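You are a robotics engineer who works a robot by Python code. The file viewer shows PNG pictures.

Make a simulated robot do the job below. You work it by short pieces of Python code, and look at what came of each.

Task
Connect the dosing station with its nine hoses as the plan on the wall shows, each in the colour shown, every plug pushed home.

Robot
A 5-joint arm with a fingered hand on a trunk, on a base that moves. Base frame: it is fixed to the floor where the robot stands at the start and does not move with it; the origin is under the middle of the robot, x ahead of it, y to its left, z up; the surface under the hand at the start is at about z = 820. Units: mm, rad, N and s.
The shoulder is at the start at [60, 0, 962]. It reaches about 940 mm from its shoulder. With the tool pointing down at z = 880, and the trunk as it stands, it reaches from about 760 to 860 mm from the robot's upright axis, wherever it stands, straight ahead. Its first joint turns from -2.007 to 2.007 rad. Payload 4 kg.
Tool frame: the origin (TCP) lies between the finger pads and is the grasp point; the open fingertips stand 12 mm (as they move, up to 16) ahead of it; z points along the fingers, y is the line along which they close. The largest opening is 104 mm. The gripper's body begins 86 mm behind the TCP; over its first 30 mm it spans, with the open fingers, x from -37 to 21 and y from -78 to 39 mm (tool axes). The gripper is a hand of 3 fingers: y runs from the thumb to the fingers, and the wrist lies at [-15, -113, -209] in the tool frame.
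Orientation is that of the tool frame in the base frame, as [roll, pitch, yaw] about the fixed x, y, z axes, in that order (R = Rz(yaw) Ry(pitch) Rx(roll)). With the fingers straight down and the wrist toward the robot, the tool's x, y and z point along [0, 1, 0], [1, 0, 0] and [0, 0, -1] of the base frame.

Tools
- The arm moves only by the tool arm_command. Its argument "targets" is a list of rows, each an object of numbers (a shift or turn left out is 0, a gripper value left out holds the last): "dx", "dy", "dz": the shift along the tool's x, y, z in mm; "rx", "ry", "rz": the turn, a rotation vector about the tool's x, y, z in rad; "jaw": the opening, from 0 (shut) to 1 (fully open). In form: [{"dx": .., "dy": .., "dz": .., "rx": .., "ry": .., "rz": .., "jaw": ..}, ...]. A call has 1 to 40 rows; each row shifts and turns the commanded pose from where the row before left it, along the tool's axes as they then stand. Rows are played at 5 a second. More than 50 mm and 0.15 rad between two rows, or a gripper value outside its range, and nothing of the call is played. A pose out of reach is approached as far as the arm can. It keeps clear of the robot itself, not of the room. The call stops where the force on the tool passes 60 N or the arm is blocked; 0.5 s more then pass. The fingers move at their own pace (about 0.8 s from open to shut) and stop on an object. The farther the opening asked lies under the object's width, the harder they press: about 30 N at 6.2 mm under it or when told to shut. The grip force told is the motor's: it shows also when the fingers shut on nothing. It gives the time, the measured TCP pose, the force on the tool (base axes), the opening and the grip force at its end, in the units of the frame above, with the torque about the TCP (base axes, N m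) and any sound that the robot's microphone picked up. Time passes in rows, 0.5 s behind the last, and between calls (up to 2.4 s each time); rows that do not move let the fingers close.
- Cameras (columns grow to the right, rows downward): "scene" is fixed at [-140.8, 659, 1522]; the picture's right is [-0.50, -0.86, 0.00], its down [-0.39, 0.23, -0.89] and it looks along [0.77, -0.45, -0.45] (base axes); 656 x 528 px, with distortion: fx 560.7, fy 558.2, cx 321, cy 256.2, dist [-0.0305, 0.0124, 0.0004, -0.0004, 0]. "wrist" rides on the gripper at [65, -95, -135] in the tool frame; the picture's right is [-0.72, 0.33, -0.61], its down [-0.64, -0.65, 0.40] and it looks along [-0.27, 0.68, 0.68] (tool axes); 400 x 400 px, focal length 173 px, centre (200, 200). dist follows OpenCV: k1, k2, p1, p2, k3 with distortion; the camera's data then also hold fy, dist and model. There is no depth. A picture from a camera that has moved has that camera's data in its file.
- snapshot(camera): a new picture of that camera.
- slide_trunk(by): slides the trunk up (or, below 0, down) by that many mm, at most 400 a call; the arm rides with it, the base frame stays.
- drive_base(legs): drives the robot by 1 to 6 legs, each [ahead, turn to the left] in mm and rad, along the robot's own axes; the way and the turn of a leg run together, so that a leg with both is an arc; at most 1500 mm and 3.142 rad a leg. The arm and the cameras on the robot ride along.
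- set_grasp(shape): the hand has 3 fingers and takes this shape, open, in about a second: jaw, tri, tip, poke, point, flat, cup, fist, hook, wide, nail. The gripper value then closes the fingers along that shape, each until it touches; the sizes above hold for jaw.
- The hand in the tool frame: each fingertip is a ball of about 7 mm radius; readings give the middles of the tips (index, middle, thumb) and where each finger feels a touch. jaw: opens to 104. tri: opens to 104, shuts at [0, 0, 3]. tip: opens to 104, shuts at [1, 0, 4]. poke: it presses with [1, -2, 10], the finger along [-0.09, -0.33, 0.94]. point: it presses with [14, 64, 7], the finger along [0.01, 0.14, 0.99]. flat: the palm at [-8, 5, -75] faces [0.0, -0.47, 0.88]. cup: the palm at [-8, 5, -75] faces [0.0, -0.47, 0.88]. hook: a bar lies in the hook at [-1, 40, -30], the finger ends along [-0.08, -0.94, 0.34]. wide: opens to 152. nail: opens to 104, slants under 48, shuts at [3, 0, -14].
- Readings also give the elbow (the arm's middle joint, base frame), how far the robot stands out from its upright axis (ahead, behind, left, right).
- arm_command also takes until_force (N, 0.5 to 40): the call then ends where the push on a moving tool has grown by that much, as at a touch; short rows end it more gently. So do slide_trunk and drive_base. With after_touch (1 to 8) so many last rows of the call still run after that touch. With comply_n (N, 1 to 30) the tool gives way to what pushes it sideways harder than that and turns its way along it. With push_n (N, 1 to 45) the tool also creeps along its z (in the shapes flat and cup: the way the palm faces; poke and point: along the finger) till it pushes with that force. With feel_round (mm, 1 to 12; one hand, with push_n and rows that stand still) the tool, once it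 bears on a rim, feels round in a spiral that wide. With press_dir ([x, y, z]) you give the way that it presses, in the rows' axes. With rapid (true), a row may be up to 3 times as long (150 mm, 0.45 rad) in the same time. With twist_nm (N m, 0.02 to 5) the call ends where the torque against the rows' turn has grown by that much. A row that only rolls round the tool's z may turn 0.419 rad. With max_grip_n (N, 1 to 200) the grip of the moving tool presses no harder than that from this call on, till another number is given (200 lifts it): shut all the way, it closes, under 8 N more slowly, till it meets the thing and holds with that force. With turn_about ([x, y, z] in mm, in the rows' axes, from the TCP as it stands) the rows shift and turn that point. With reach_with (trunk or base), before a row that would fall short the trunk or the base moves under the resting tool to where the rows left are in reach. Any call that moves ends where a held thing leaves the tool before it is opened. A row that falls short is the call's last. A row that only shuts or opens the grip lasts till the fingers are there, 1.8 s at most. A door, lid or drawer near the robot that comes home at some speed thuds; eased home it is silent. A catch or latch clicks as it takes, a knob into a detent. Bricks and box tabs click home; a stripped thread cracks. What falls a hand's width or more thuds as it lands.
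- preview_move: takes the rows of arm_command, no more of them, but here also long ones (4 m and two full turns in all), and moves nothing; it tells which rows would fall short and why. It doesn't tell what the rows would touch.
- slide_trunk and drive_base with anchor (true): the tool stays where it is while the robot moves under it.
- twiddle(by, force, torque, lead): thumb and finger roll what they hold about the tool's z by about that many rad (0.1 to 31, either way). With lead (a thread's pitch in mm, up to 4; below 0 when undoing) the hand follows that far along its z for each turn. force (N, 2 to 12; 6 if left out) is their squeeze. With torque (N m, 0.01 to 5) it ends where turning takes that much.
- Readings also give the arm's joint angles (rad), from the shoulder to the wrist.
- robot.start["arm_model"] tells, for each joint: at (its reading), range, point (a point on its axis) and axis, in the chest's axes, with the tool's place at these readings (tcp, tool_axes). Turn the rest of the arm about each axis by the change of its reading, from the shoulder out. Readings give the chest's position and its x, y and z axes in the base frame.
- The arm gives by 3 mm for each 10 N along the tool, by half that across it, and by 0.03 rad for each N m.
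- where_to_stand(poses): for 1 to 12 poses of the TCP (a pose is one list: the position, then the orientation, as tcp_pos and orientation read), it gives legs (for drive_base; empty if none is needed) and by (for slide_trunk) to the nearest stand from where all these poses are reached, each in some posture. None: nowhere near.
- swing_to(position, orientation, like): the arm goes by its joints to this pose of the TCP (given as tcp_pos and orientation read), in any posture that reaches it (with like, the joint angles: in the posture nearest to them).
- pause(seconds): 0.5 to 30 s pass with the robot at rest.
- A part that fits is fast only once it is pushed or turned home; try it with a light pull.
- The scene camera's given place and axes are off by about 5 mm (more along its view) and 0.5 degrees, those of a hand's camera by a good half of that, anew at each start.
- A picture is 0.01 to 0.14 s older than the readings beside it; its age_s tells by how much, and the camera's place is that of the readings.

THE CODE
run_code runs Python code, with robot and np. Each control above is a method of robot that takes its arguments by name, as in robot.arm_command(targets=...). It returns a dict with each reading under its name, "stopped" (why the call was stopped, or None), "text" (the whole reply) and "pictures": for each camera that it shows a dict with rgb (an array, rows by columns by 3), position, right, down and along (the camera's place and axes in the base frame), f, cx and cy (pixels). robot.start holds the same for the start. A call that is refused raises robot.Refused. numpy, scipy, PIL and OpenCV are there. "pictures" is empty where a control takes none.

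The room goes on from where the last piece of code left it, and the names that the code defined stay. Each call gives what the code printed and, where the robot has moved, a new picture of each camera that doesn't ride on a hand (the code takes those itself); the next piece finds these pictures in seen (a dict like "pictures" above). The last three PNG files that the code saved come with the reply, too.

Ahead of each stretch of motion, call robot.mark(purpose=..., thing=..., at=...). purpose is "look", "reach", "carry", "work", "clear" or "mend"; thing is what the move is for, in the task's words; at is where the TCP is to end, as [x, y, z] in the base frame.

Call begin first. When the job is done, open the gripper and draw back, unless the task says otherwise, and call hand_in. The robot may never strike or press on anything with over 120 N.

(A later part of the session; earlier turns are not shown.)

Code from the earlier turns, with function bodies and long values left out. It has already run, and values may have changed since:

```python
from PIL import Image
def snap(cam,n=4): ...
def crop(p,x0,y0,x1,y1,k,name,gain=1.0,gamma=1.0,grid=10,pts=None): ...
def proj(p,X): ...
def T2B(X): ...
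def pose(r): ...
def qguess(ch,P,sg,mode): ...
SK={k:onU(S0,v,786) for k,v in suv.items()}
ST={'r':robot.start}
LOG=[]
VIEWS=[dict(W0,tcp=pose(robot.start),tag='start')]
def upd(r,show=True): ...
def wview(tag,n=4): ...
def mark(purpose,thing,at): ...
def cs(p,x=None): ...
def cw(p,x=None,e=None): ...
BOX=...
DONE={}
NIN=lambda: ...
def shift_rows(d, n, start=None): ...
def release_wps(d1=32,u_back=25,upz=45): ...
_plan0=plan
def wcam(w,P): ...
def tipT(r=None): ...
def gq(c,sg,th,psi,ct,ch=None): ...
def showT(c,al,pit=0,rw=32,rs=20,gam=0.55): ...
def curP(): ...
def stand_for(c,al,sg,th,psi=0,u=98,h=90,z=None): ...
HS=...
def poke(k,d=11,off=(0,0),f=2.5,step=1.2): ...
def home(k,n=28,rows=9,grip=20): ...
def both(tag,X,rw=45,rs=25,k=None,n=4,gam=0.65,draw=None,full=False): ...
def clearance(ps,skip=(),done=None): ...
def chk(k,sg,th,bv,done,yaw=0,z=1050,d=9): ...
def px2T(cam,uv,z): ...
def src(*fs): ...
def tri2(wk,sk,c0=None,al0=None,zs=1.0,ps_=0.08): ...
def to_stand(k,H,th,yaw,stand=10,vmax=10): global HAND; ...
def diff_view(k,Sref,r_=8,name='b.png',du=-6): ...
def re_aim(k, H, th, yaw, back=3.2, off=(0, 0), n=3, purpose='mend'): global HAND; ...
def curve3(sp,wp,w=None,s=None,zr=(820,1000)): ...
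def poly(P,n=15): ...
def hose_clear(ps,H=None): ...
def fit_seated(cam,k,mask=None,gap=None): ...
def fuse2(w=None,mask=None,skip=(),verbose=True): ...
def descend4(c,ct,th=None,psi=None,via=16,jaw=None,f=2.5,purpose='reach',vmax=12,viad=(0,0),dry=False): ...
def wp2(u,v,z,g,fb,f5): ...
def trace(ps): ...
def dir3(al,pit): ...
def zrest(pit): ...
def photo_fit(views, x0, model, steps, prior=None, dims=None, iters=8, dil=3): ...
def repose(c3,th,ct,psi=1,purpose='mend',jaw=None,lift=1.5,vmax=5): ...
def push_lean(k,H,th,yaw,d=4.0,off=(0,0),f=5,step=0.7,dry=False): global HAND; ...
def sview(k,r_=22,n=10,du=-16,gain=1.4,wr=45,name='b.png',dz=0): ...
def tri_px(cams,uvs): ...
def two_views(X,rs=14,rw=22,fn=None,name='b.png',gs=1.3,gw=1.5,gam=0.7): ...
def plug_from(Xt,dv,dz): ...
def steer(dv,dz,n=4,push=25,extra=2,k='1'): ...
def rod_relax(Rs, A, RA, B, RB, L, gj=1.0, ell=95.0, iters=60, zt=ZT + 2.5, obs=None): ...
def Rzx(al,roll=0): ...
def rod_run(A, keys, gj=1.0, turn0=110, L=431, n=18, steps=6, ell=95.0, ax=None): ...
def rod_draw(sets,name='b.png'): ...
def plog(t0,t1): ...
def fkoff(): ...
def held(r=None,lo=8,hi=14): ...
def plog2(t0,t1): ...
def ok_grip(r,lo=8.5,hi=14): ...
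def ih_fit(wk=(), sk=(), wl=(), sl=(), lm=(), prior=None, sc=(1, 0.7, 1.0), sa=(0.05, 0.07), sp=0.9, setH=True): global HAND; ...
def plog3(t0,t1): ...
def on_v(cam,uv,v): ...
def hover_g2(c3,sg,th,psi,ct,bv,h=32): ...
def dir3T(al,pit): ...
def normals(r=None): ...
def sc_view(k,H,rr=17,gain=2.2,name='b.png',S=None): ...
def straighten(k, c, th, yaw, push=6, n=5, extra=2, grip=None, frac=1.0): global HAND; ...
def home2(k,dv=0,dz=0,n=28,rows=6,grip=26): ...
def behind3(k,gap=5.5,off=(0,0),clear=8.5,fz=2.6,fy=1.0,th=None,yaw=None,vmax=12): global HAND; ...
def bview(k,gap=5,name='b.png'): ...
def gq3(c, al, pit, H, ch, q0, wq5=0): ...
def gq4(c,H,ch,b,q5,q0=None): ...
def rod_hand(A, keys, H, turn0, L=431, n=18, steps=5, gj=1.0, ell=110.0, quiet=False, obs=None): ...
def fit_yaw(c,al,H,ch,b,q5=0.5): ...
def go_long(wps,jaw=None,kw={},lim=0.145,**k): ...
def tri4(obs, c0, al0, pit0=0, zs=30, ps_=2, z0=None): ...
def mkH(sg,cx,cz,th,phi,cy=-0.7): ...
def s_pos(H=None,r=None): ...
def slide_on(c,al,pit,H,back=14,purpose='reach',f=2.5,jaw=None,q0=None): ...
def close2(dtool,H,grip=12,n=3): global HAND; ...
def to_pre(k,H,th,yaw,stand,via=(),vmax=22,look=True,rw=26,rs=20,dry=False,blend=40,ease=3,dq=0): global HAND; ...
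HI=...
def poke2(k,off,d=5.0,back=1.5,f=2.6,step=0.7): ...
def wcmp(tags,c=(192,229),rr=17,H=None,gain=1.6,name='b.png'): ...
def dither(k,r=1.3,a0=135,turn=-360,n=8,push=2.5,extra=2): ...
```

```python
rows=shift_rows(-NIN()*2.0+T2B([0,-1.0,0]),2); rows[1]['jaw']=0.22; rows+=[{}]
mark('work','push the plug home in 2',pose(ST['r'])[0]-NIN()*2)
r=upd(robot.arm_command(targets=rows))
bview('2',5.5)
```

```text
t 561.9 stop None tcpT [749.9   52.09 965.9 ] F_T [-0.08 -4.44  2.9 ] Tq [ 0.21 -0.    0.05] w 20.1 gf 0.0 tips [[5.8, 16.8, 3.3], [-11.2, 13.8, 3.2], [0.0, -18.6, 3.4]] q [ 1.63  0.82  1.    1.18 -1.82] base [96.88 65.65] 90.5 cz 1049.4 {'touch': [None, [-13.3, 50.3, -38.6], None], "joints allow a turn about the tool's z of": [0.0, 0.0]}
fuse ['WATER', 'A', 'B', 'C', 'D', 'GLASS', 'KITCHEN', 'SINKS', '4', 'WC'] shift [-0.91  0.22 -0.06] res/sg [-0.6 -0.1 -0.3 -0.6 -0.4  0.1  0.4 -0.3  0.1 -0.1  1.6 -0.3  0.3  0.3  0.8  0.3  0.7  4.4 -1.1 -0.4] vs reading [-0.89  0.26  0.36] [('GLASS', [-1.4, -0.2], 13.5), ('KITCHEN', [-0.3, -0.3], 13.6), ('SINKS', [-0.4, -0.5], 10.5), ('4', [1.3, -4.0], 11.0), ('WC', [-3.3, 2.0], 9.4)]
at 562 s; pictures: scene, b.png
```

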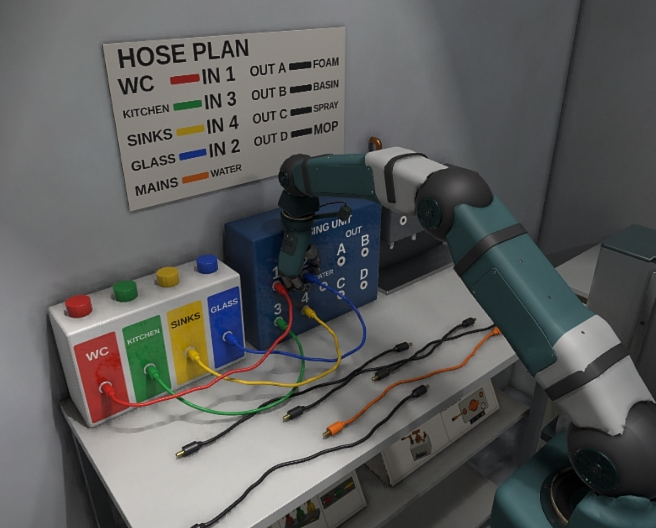

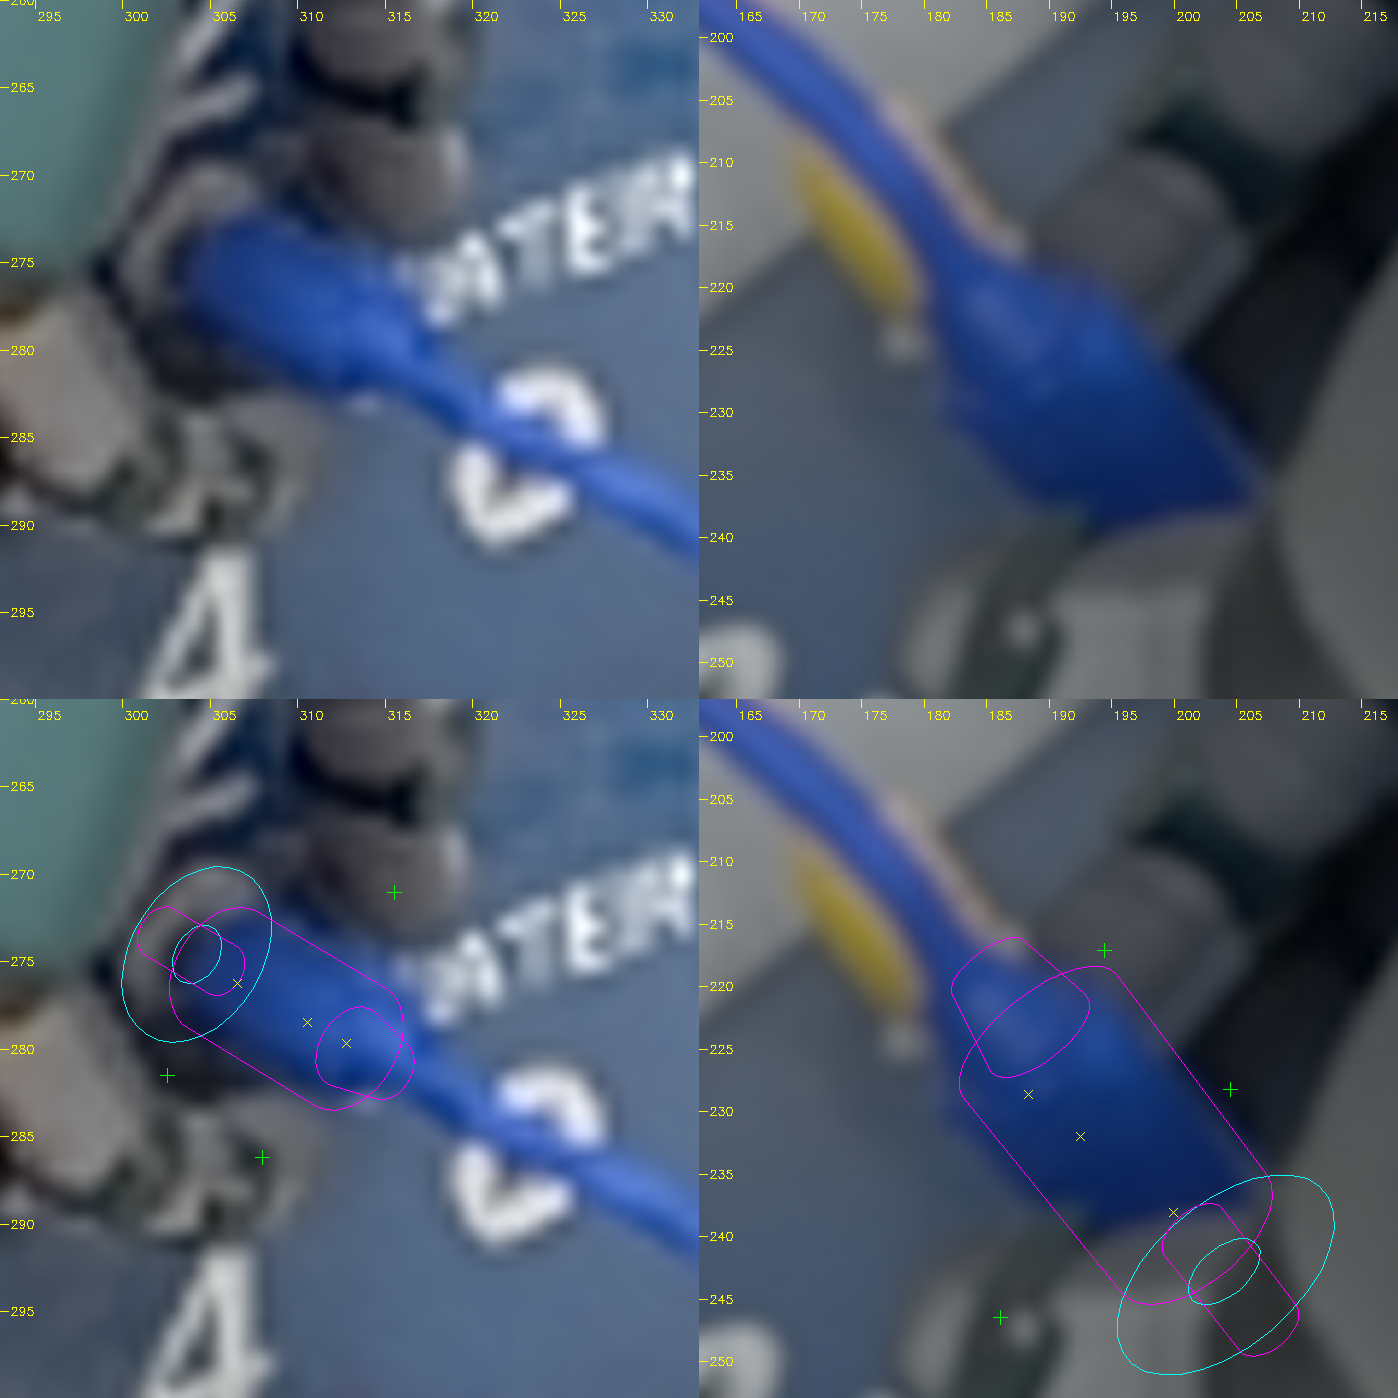

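```python
r=behind3('2',gap=5.7,off=(0,0))
bview('2',5.5)
```

```text
4 rows max 10.6 0.001 every row is in reach
t 563.1 stop None tcpT [721.92  50.45 967.6 ] F_T [ 0.03  0.2  -0.4 ] Tq [0.   0.02 0.04] w 23.5 gf 0.0 tips [[6.0, 18.2, 3.4], [-10.9, 18.3, 2.9], [0.0, -20.1, 3.4]] q [ 1.64  0.72  1.18  1.1  -1.83] base [96.8  65.77] 90.5 cz 1049.4 {"joints allow a turn about the tool's z of": [0.0, 0.0]}
  err [ 0.84 -0.42 -0.14] [-0.5  3.1  2.1]
fuse ['WATER', 'A', 'B', 'C', 'D', 'KITCHEN', 'SINKS', 'WC'] shift [-0.43  0.39 -0.34] res/sg [ 0.3  0.  -0.7 -0.3 -0.5 -0.2  0.5 -0.1  0.3  0.1  0.8  0.7  1.2  0.3 -1.  -0.4] vs reading [-0.23  1.3  -1.25] [('KITCHEN', [1.7, -1.9], 13.5), ('SINKS', [0.4, -1.5], 11.1), ('WC', [-1.4, 0.8], 9.5)]
at 563 s; pictures: scene, b.png
```

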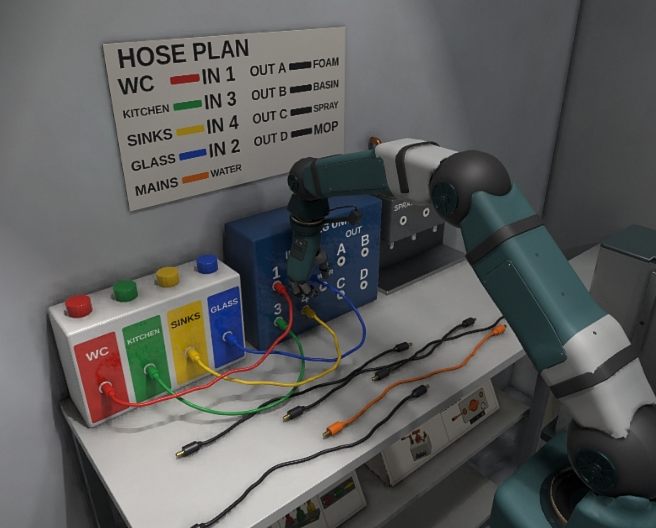

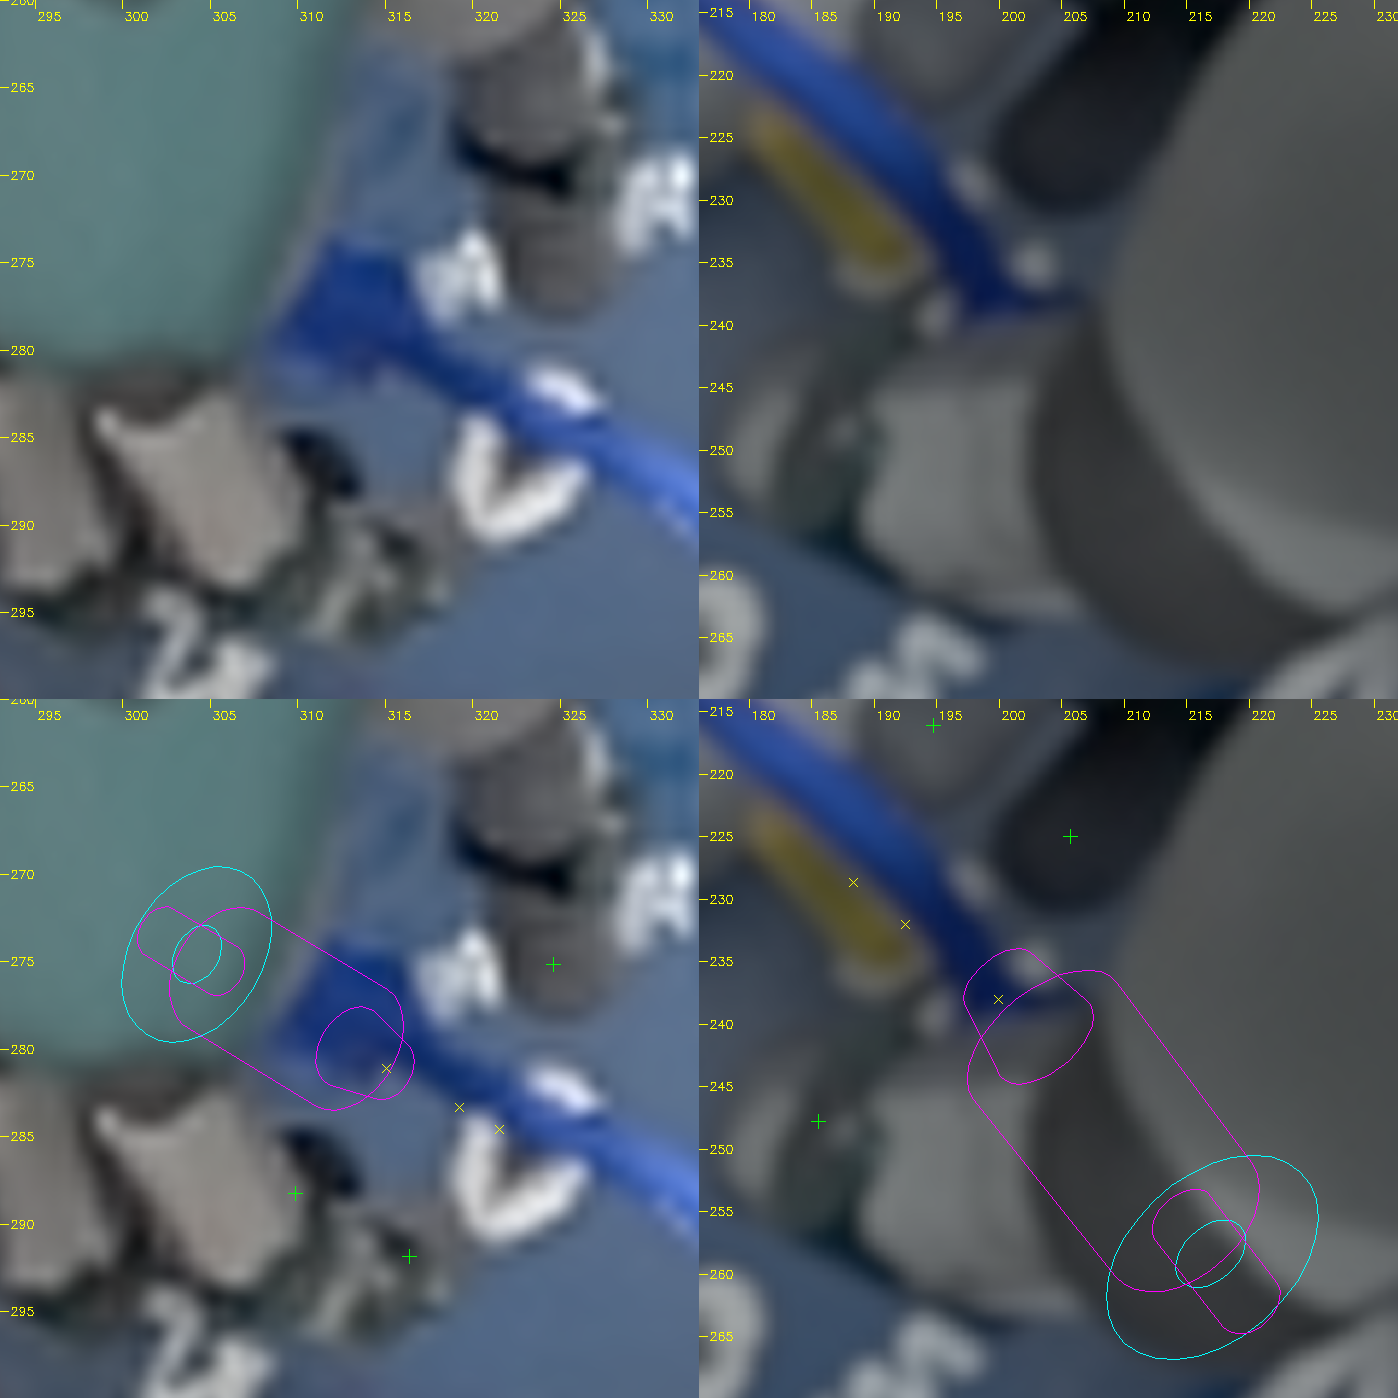

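```python
r=home('2',n=32,rows=7,grip=22)
bview('2',0)
```

```text
t 565.8 stop None tcpT [732.88  53.92 966.4 ] F_T [-24.48   4.6    0.2 ] Tq [0.02 0.1  0.07] w 0.0 gf 22.0 tips [[5.9, 8.1, 5.2], [-11.8, 11.5, 4.8], [3.8, -5.4, 4.3]] q [ 1.63  0.79  1.07  1.17 -1.82] base [96.8  65.77] 90.5 cz 1050.3 {'mean force': [-15.52, 0.88, 0.11], 'touch': [None, [-11.8, 7.9, 4.7], [-1.4, -4.4, 4.0]], "joints allow a turn about the tool's z of": [0.0, 0.0], 'heard': 'snap'}
HEARD snap
fuse ['WATER', 'A', 'B', 'C', 'D', 'KITCHEN', 'SINKS', 'WC'] shift [-0.12  0.52 -0.44] res/sg [-0.3 -0.  -0.4  0.  -0.1 -0.5  0.7 -0.1  0.2  0.5  0.7  0.2  0.8  0.1 -0.9 -0.3] vs reading [ 0.43 -0.08 -0.34] [('KITCHEN', [0.0, -0.8], 12.9), ('SINKS', [-0.3, -0.7], 11.3), ('WC', [-2.3, 1.3], 9.3)]
at 566 s; pictures: scene, b.png
```

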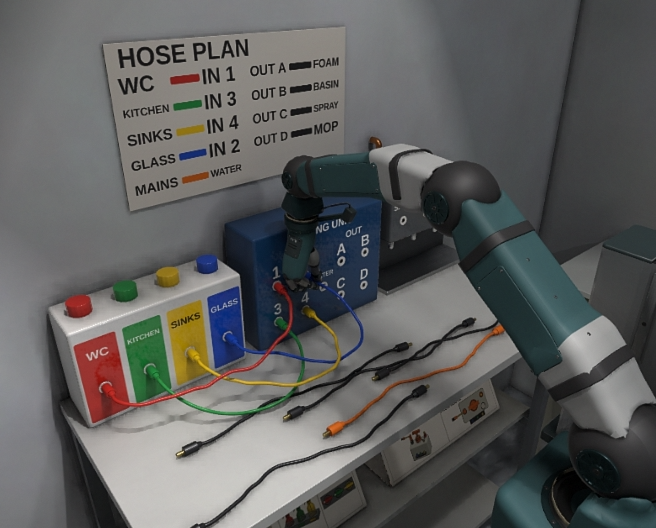

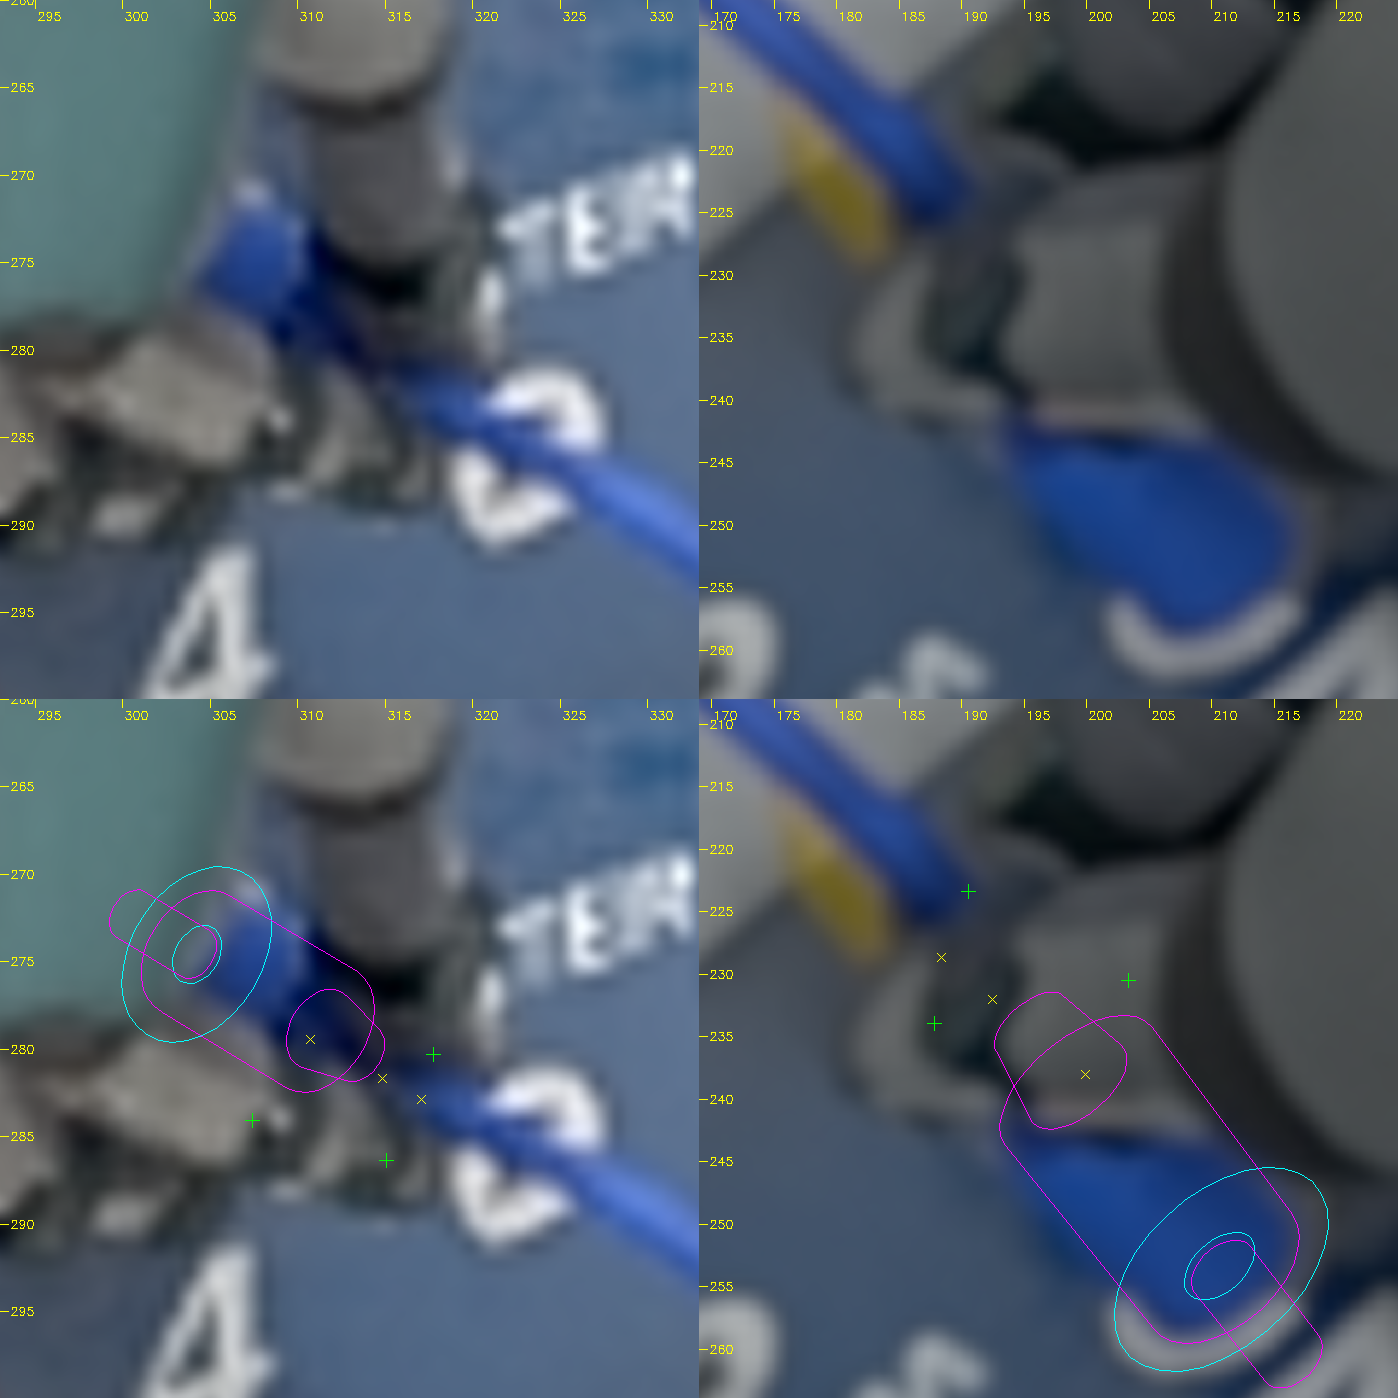

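```python
DONE['2']='blue'
s=snap('scene',8)
crop(s,160,290,540,528,4,'a.png',gamma=0.8,grid=20)
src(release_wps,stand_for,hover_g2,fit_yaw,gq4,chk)
print({k:np.round(v,1).tolist() for k,v in SK.items()})
```

```text
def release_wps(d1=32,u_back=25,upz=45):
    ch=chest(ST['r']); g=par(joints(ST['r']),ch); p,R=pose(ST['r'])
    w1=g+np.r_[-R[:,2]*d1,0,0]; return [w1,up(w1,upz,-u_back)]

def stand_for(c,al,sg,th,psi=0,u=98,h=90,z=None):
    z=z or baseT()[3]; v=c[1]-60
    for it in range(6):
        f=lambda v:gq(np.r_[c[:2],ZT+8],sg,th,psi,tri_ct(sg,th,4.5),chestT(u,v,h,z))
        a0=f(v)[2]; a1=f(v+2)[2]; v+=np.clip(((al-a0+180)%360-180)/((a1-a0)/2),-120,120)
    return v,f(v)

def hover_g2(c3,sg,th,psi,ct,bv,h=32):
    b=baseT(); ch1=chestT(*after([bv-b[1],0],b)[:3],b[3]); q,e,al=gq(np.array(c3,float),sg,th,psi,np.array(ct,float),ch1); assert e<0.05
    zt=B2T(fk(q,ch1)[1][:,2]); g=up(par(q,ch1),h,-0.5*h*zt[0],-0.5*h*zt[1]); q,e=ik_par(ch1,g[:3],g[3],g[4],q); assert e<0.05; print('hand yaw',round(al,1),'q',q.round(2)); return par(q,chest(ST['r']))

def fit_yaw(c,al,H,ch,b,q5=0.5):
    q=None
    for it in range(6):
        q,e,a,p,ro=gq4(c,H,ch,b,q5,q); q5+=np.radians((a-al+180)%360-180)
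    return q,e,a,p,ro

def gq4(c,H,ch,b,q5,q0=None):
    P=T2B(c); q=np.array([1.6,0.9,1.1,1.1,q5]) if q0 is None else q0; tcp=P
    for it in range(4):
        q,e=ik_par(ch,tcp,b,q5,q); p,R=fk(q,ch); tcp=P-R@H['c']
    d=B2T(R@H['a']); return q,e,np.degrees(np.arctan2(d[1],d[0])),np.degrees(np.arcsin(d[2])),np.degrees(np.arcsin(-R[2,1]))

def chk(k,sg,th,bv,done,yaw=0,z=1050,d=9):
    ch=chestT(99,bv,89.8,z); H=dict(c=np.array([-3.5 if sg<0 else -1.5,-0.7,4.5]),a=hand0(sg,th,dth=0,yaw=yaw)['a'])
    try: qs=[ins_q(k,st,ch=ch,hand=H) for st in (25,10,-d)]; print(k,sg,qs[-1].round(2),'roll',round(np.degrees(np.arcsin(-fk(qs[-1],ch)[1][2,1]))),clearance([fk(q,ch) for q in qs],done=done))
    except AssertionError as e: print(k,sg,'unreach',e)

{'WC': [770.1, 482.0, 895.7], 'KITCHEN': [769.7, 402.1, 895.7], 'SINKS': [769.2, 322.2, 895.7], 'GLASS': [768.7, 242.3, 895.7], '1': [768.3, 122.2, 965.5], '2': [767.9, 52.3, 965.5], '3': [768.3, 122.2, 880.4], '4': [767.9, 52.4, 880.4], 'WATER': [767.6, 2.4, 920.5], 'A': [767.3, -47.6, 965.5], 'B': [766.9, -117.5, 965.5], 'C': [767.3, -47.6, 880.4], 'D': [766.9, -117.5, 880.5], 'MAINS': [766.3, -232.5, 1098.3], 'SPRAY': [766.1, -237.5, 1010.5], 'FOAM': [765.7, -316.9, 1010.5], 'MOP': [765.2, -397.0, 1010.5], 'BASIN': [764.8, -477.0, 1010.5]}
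at 566 s; pictures: a.png
```

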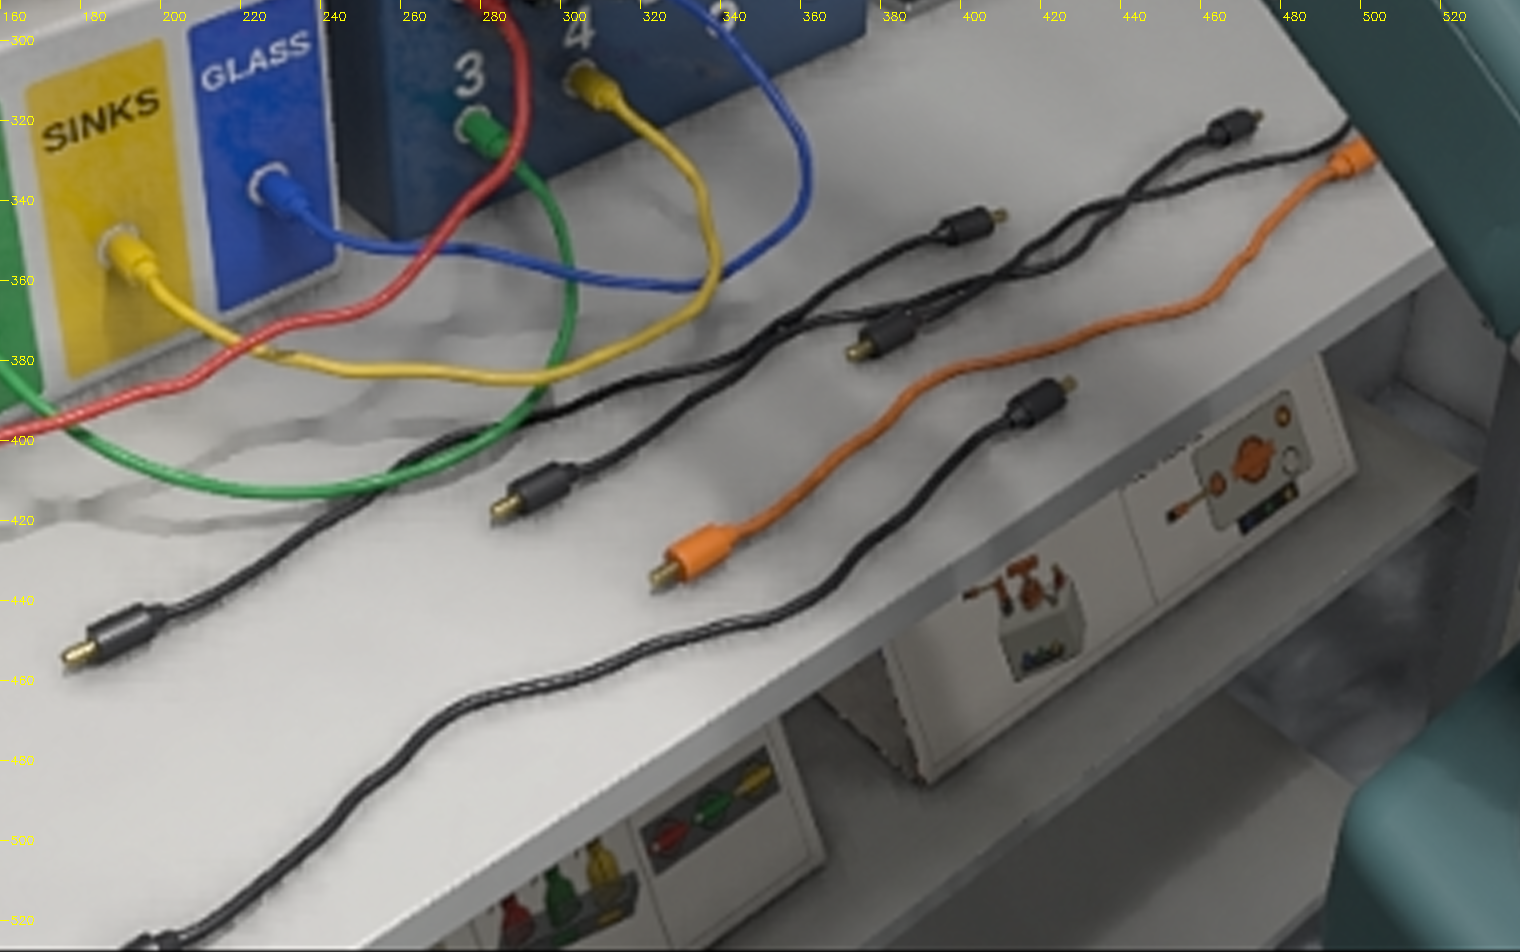

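```python
s=snap('scene',24)
a=crop(s,325,350,405,395,11,None,gamma=0.45,grid=10); b=crop(s,385,320,465,375,11,None,gamma=0.45,grid=10)
W_=max(a.shape[1],b.shape[1]); Image.fromarray(np.vstack([a[:,:min(a.shape[1],b.shape[1])],b[:,:min(a.shape[1],b.shape[1])]])).save('a.png')
w=wview('t',8); crop(w,0,0,400,400,3,'b.png',gamma=0.6,grid=50)
print(len(VIEWS), [ (v.get('tag'),v['read']['t']) for v in VIEWS[-30:]] if isinstance(VIEWS,list) else list(VIEWS)[-30:])
```

```text
199 [('down', 496.2), ('closed', 497.7), ('carry', 500.7), ('pre WC', 503.5), ('at WC', 506.3), ('at WC2', 507.9), ('look WC', 509.8), ('pre WC', 511.3), ('at WC3', 515.5), ('at WC4', 517.1), ('at WC5', 518.6), ('at WC6', 521.5), ('WC7', 522.6), ('behind WC', 523.8), ('hover', 537.5), ('down', 539.6), ('closed', 541.2), ('carry', 546.8), ('pre 2', 550.5), ('at 2', 552.4), ('at 2', 554.1), ('at 2', 555.4), ('at 2', 557.8), ('at 2', 559.6), ('at 2', 560.9), ('behind 2', 560.9), ('behind 2', 561.9), ('behind 2', 563.1), ('behind 2', 565.8), ('t', 565.8)]
at 566 s; pictures: a.png, b.png
```

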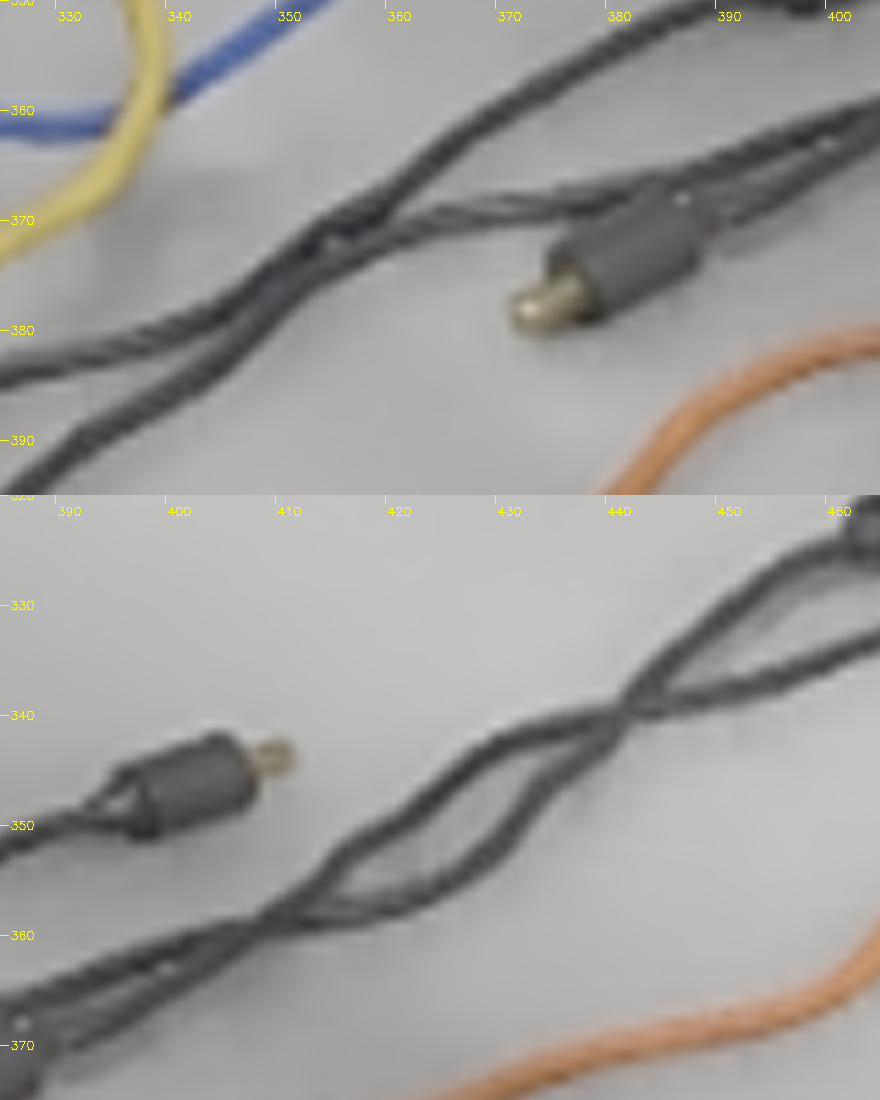

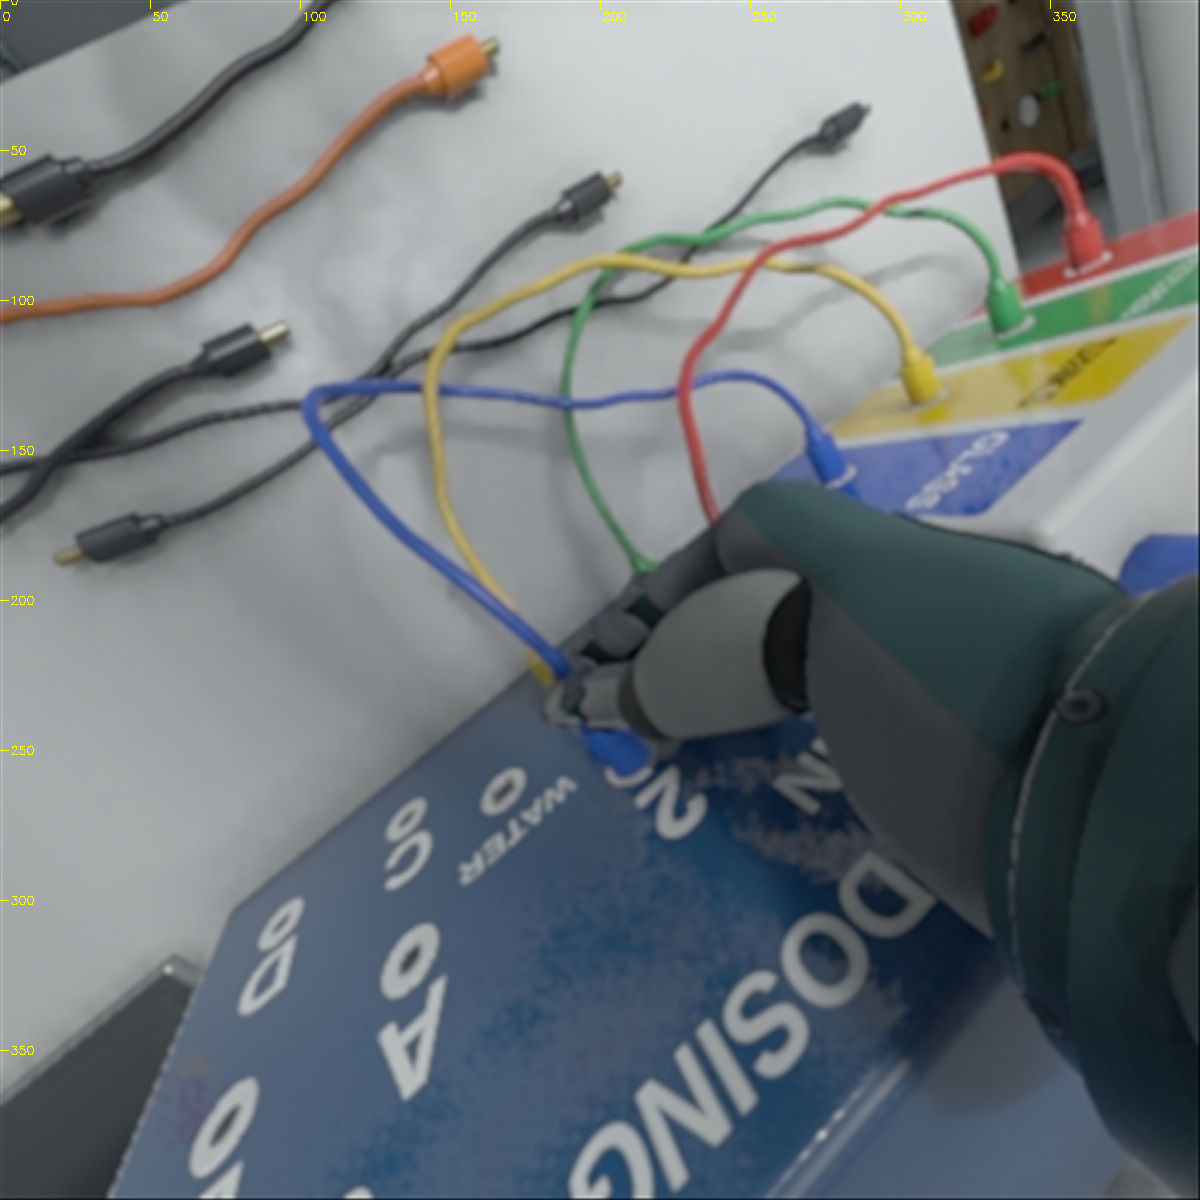

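```python
w=wview('t',24); ST['W']=w
crop(w,0,90,170,200,9,'a.png',gamma=0.45,grid=10)
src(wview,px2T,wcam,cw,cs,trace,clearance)
```

```text
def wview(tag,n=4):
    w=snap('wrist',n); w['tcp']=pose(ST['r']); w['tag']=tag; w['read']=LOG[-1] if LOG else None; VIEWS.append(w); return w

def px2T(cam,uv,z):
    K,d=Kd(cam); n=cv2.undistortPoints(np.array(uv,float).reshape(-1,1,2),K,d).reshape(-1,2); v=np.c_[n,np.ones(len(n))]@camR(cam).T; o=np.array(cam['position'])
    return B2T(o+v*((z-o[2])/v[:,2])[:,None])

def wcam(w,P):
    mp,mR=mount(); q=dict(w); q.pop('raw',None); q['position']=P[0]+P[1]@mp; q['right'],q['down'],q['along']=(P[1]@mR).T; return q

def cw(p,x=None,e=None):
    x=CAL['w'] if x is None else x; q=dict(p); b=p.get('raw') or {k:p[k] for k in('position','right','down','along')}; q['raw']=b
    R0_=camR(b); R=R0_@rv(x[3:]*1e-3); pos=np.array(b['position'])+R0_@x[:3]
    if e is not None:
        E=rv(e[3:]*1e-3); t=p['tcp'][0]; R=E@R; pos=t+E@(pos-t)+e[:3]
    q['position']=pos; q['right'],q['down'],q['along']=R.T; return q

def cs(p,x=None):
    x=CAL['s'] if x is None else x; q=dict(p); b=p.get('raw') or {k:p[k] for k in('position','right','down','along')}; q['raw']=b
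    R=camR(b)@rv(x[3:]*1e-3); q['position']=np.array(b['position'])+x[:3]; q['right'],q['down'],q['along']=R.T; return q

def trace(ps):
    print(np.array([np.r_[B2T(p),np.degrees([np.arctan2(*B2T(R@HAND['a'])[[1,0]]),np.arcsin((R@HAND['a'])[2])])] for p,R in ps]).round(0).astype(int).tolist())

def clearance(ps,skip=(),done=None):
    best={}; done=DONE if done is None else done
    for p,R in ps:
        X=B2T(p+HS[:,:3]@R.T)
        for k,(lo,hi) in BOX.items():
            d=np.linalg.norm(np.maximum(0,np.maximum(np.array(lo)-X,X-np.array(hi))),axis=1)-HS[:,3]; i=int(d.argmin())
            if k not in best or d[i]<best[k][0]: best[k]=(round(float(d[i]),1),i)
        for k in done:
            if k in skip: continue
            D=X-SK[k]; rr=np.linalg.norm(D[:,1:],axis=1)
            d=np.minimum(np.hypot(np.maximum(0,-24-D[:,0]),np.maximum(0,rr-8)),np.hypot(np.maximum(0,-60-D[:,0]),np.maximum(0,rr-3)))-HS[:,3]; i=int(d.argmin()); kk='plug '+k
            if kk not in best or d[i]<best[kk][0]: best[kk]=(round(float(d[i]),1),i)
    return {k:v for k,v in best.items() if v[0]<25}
at 566 s; pictures: a.png
```

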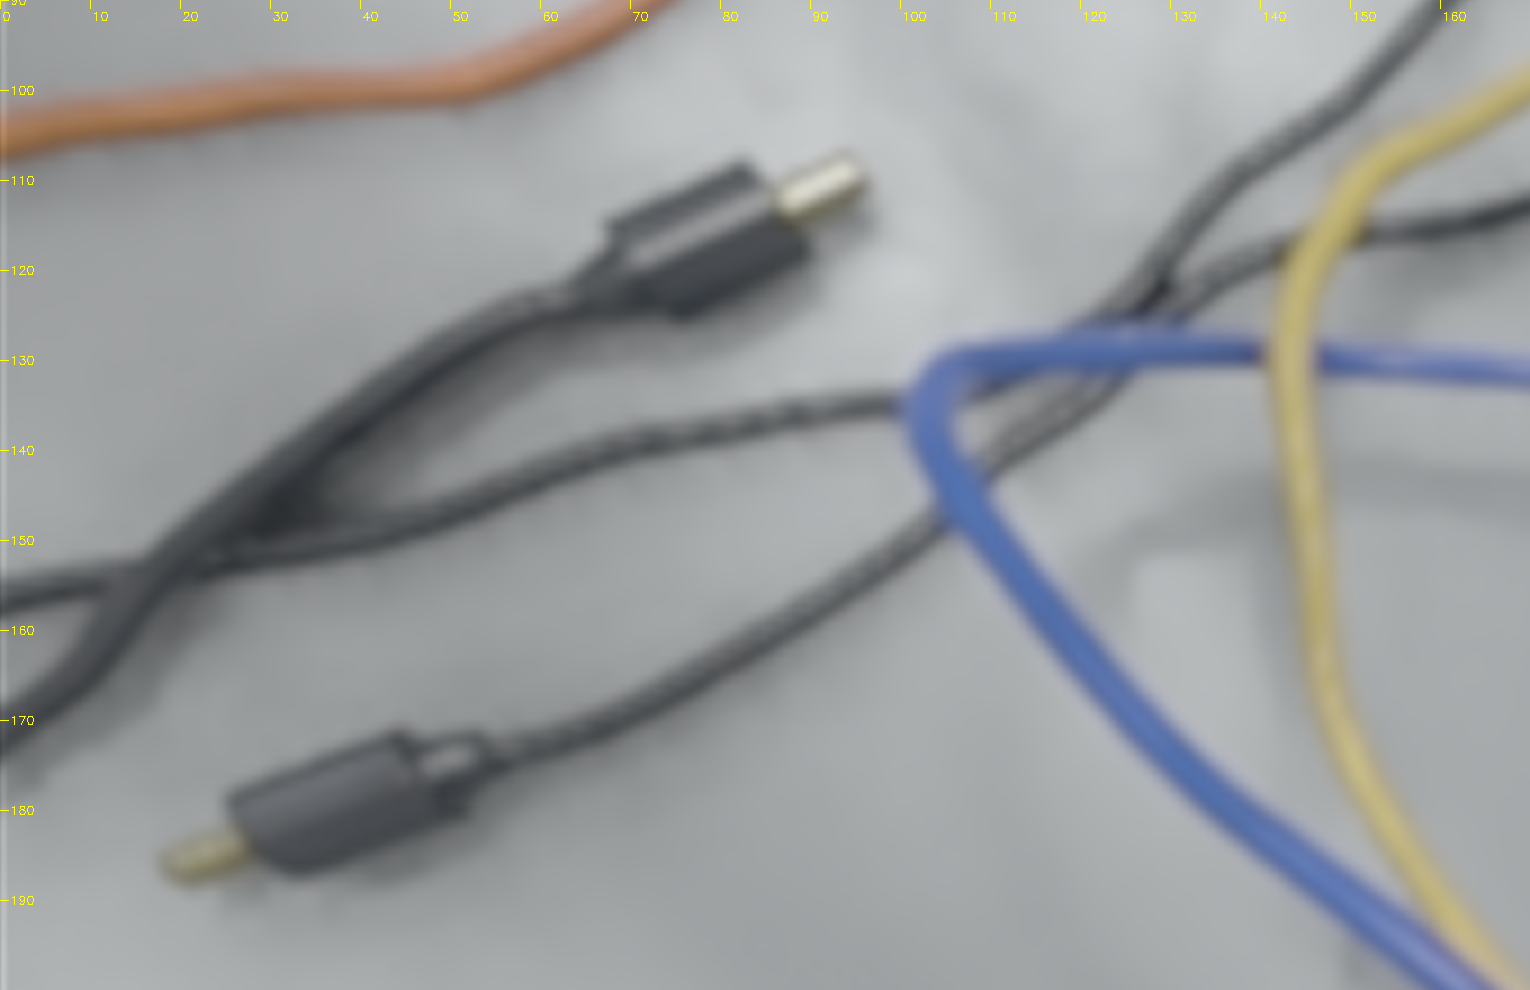

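```python
fuse2(); wc_=wcam(ST['W'],curP()); sc_=cs(snap('scene',8))
def poly_tri(wc,wpts,sc,spts):
    # for each wrist point find the height at which it lands on the scene polyline
    sp=np.array(spts,float); dense=np.vstack([np.linspace(sp[i],sp[i+1],30) for i in range(len(sp)-1)]); out=[]
    for uv in wpts:
        zs=np.arange(820,1000,1.0); X=np.array([px2T(wc,[uv],z)[0] for z in zs]); pr=proj(sc,T2B(X)); d=np.linalg.norm(pr[:,None]-dense[None],axis=2).min(1); i=d.argmin(); out.append(np.r_[X[i],d[i]].round(0).astype(int).tolist())
    return out
S_=lambda l:[(160+x/4,290+y/4) for x,y in l]
W3_=lambda l:[(x/3,y/3) for x,y in l]
print('blue',poly_tri(wc_,W3_([(520,625),(400,530),(330,450),(312,405),(400,385),(560,402),(700,380)]),sc_,S_([(690,0),(740,50),(790,130),(806,180),(795,225),(740,265),(690,287),(600,280),(480,255),(350,243),(310,215)])))
print('yellow',poly_tri(wc_,W3_([(480,580),(438,480),(432,380),(470,315),(600,262),(700,272),(820,270)]),sc_,S_([(620,110),(690,170),(715,250),(700,310),(620,355),(530,380),(340,370),(250,345),(160,285)])))
print('green',poly_tri(wc_,W3_([(610,520),(570,420),(580,320),(640,245),(750,225),(850,203),(950,220)]),sc_,S_([(510,160),(555,210),(572,290),(555,380),(490,435),(400,478),(290,493),(170,475),(60,420),(0,370)])))
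print('table: b1',px2T(wc_,W3_([(845,120),(740,205),(660,285),(560,315),(430,352),(300,440),(170,518),(110,537)]),824).round(0).tolist())
print('b2',px2T(wc_,W3_([(590,195),(500,250),(400,345),(300,405),(200,418),(0,470)]),824).round(0).tolist())
print('b3',px2T(wc_,W3_([(235,350),(150,385),(60,460),(0,520)]),828).round(0).tolist())
```

```text
fuse ['WATER', 'A', 'B', 'C', 'D', 'KITCHEN', 'SINKS', 'WC'] shift [-0.11  0.51 -0.45] res/sg [-0.2 -0.  -0.4  0.  -0.1 -0.5  0.7 -0.1  0.2  0.4  0.6  0.1  0.9  0.4 -0.9 -0.4] vs reading [ 0.44 -0.09 -0.36] [('KITCHEN', [-0.0, -0.7], 12.7), ('SINKS', [0.3, -1.2], 11.2), ('WC', [-2.7, 1.5], 9.2)]
blue [[700, 51, 963, 7], [654, 41, 947, 0], [613, 37, 867, 0], [602, 44, 901, 0], [623, 66, 968, 0], [652, 142, 859, 1], [683, 202, 885, 0]]
yellow [[698, 53, 872, 0], [649, 67, 864, 0], [613, 92, 870, 0], [597, 127, 858, 0], [609, 201, 856, 0], [640, 247, 862, 1], [675, 300, 882, 0]]
green [[714, 125, 873, 0], [663, 142, 857, 0], [627, 168, 873, 0], [622, 179, 928, 0], [634, 312, 835, 0], [656, 362, 858, 0], [696, 396, 885, 0]]
table: b1 [[614.0, 421.0, 824.0], [621.0, 322.0, 824.0], [632.0, 247.0, 824.0], [615.0, 182.0, 824.0], [595.0, 108.0, 824.0], [596.0, 28.0, 824.0], [594.0, -41.0, 824.0], [587.0, -65.0, 824.0]]
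b2 [[574.0, 234.0, 824.0], [573.0, 171.0, 824.0], [585.0, 97.0, 824.0], [584.0, 39.0, 824.0], [566.0, -0.0, 824.0], [544.0, -75.0, 824.0]]
b3 [[552.0, 32.0, 828.0], [547.0, -6.0, 828.0], [553.0, -55.0, 828.0], [560.0, -89.0, 828.0]]
at 566 s; pictures: none, as the robot has not moved
```

```python
ST['S']=snap('scene',16); sc_=cs(ST['S']); wc_=wcam(ST['W'],curP())
c_,al_,pit_=tri4([(wc_,[(23,(95.5,109.5),0.8),(11,(86,113.5),0.6),(-11,(71.5,120.3),0.6),(-18.5,(65,122.5),1.0)]),(sc_,[(23,(373,378.5),0.5),(11,(377.5,375.7),0.5),(-11,(386.5,370.3),0.8)])],[555,28,828],92)
showT(c_,al_,pit_,rw=26,rs=16)
print(BOX, HS.shape); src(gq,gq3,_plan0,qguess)
```

```text
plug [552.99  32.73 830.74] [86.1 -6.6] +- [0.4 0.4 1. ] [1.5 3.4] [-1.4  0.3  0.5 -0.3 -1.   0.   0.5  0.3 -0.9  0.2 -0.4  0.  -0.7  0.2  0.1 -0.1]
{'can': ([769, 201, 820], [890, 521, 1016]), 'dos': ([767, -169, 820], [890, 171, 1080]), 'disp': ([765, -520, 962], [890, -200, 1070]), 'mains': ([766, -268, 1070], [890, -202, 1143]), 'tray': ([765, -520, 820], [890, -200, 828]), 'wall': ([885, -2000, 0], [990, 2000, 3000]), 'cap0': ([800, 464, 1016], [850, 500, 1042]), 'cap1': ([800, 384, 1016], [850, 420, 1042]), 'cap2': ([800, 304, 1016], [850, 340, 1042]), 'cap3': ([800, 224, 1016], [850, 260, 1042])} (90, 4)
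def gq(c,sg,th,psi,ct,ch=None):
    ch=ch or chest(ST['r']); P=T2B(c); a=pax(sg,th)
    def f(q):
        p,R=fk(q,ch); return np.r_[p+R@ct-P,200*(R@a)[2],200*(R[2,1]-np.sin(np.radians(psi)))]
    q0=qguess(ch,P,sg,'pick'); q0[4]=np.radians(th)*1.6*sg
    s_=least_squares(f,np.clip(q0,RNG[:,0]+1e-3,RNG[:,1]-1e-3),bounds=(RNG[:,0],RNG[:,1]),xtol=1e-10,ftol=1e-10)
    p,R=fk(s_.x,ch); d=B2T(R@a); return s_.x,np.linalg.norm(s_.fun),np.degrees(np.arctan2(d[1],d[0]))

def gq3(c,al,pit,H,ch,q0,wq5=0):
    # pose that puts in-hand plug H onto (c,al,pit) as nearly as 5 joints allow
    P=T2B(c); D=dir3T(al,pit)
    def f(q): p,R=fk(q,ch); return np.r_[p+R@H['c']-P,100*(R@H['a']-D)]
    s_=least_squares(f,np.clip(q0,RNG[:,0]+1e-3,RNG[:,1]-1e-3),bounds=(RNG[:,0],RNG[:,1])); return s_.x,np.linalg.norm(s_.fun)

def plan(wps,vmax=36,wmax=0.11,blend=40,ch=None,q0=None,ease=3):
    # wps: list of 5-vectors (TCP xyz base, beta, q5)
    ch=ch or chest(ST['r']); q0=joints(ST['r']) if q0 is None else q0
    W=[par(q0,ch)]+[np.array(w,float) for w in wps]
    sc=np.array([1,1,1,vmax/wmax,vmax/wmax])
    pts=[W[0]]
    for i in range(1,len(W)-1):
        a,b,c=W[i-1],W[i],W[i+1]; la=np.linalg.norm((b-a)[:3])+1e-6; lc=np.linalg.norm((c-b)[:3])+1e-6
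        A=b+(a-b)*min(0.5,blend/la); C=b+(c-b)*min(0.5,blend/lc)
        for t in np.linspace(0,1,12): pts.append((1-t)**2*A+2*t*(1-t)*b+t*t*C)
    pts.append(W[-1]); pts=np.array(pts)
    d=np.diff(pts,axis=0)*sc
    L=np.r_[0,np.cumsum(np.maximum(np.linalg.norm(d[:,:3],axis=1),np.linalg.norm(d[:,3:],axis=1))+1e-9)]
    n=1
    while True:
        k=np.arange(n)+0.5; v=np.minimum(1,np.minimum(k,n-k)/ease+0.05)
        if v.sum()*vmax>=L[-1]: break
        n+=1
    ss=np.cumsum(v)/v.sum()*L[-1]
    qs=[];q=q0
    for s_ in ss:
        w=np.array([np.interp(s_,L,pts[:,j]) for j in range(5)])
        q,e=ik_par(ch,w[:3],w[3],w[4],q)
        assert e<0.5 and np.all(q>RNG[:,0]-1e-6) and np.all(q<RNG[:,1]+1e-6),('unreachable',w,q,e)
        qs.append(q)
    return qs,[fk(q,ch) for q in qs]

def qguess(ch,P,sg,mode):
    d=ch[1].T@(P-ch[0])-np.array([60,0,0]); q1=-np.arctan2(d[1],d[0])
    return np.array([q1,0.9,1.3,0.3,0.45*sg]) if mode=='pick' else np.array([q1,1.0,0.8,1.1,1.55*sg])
at 566 s; pictures: b.png
```

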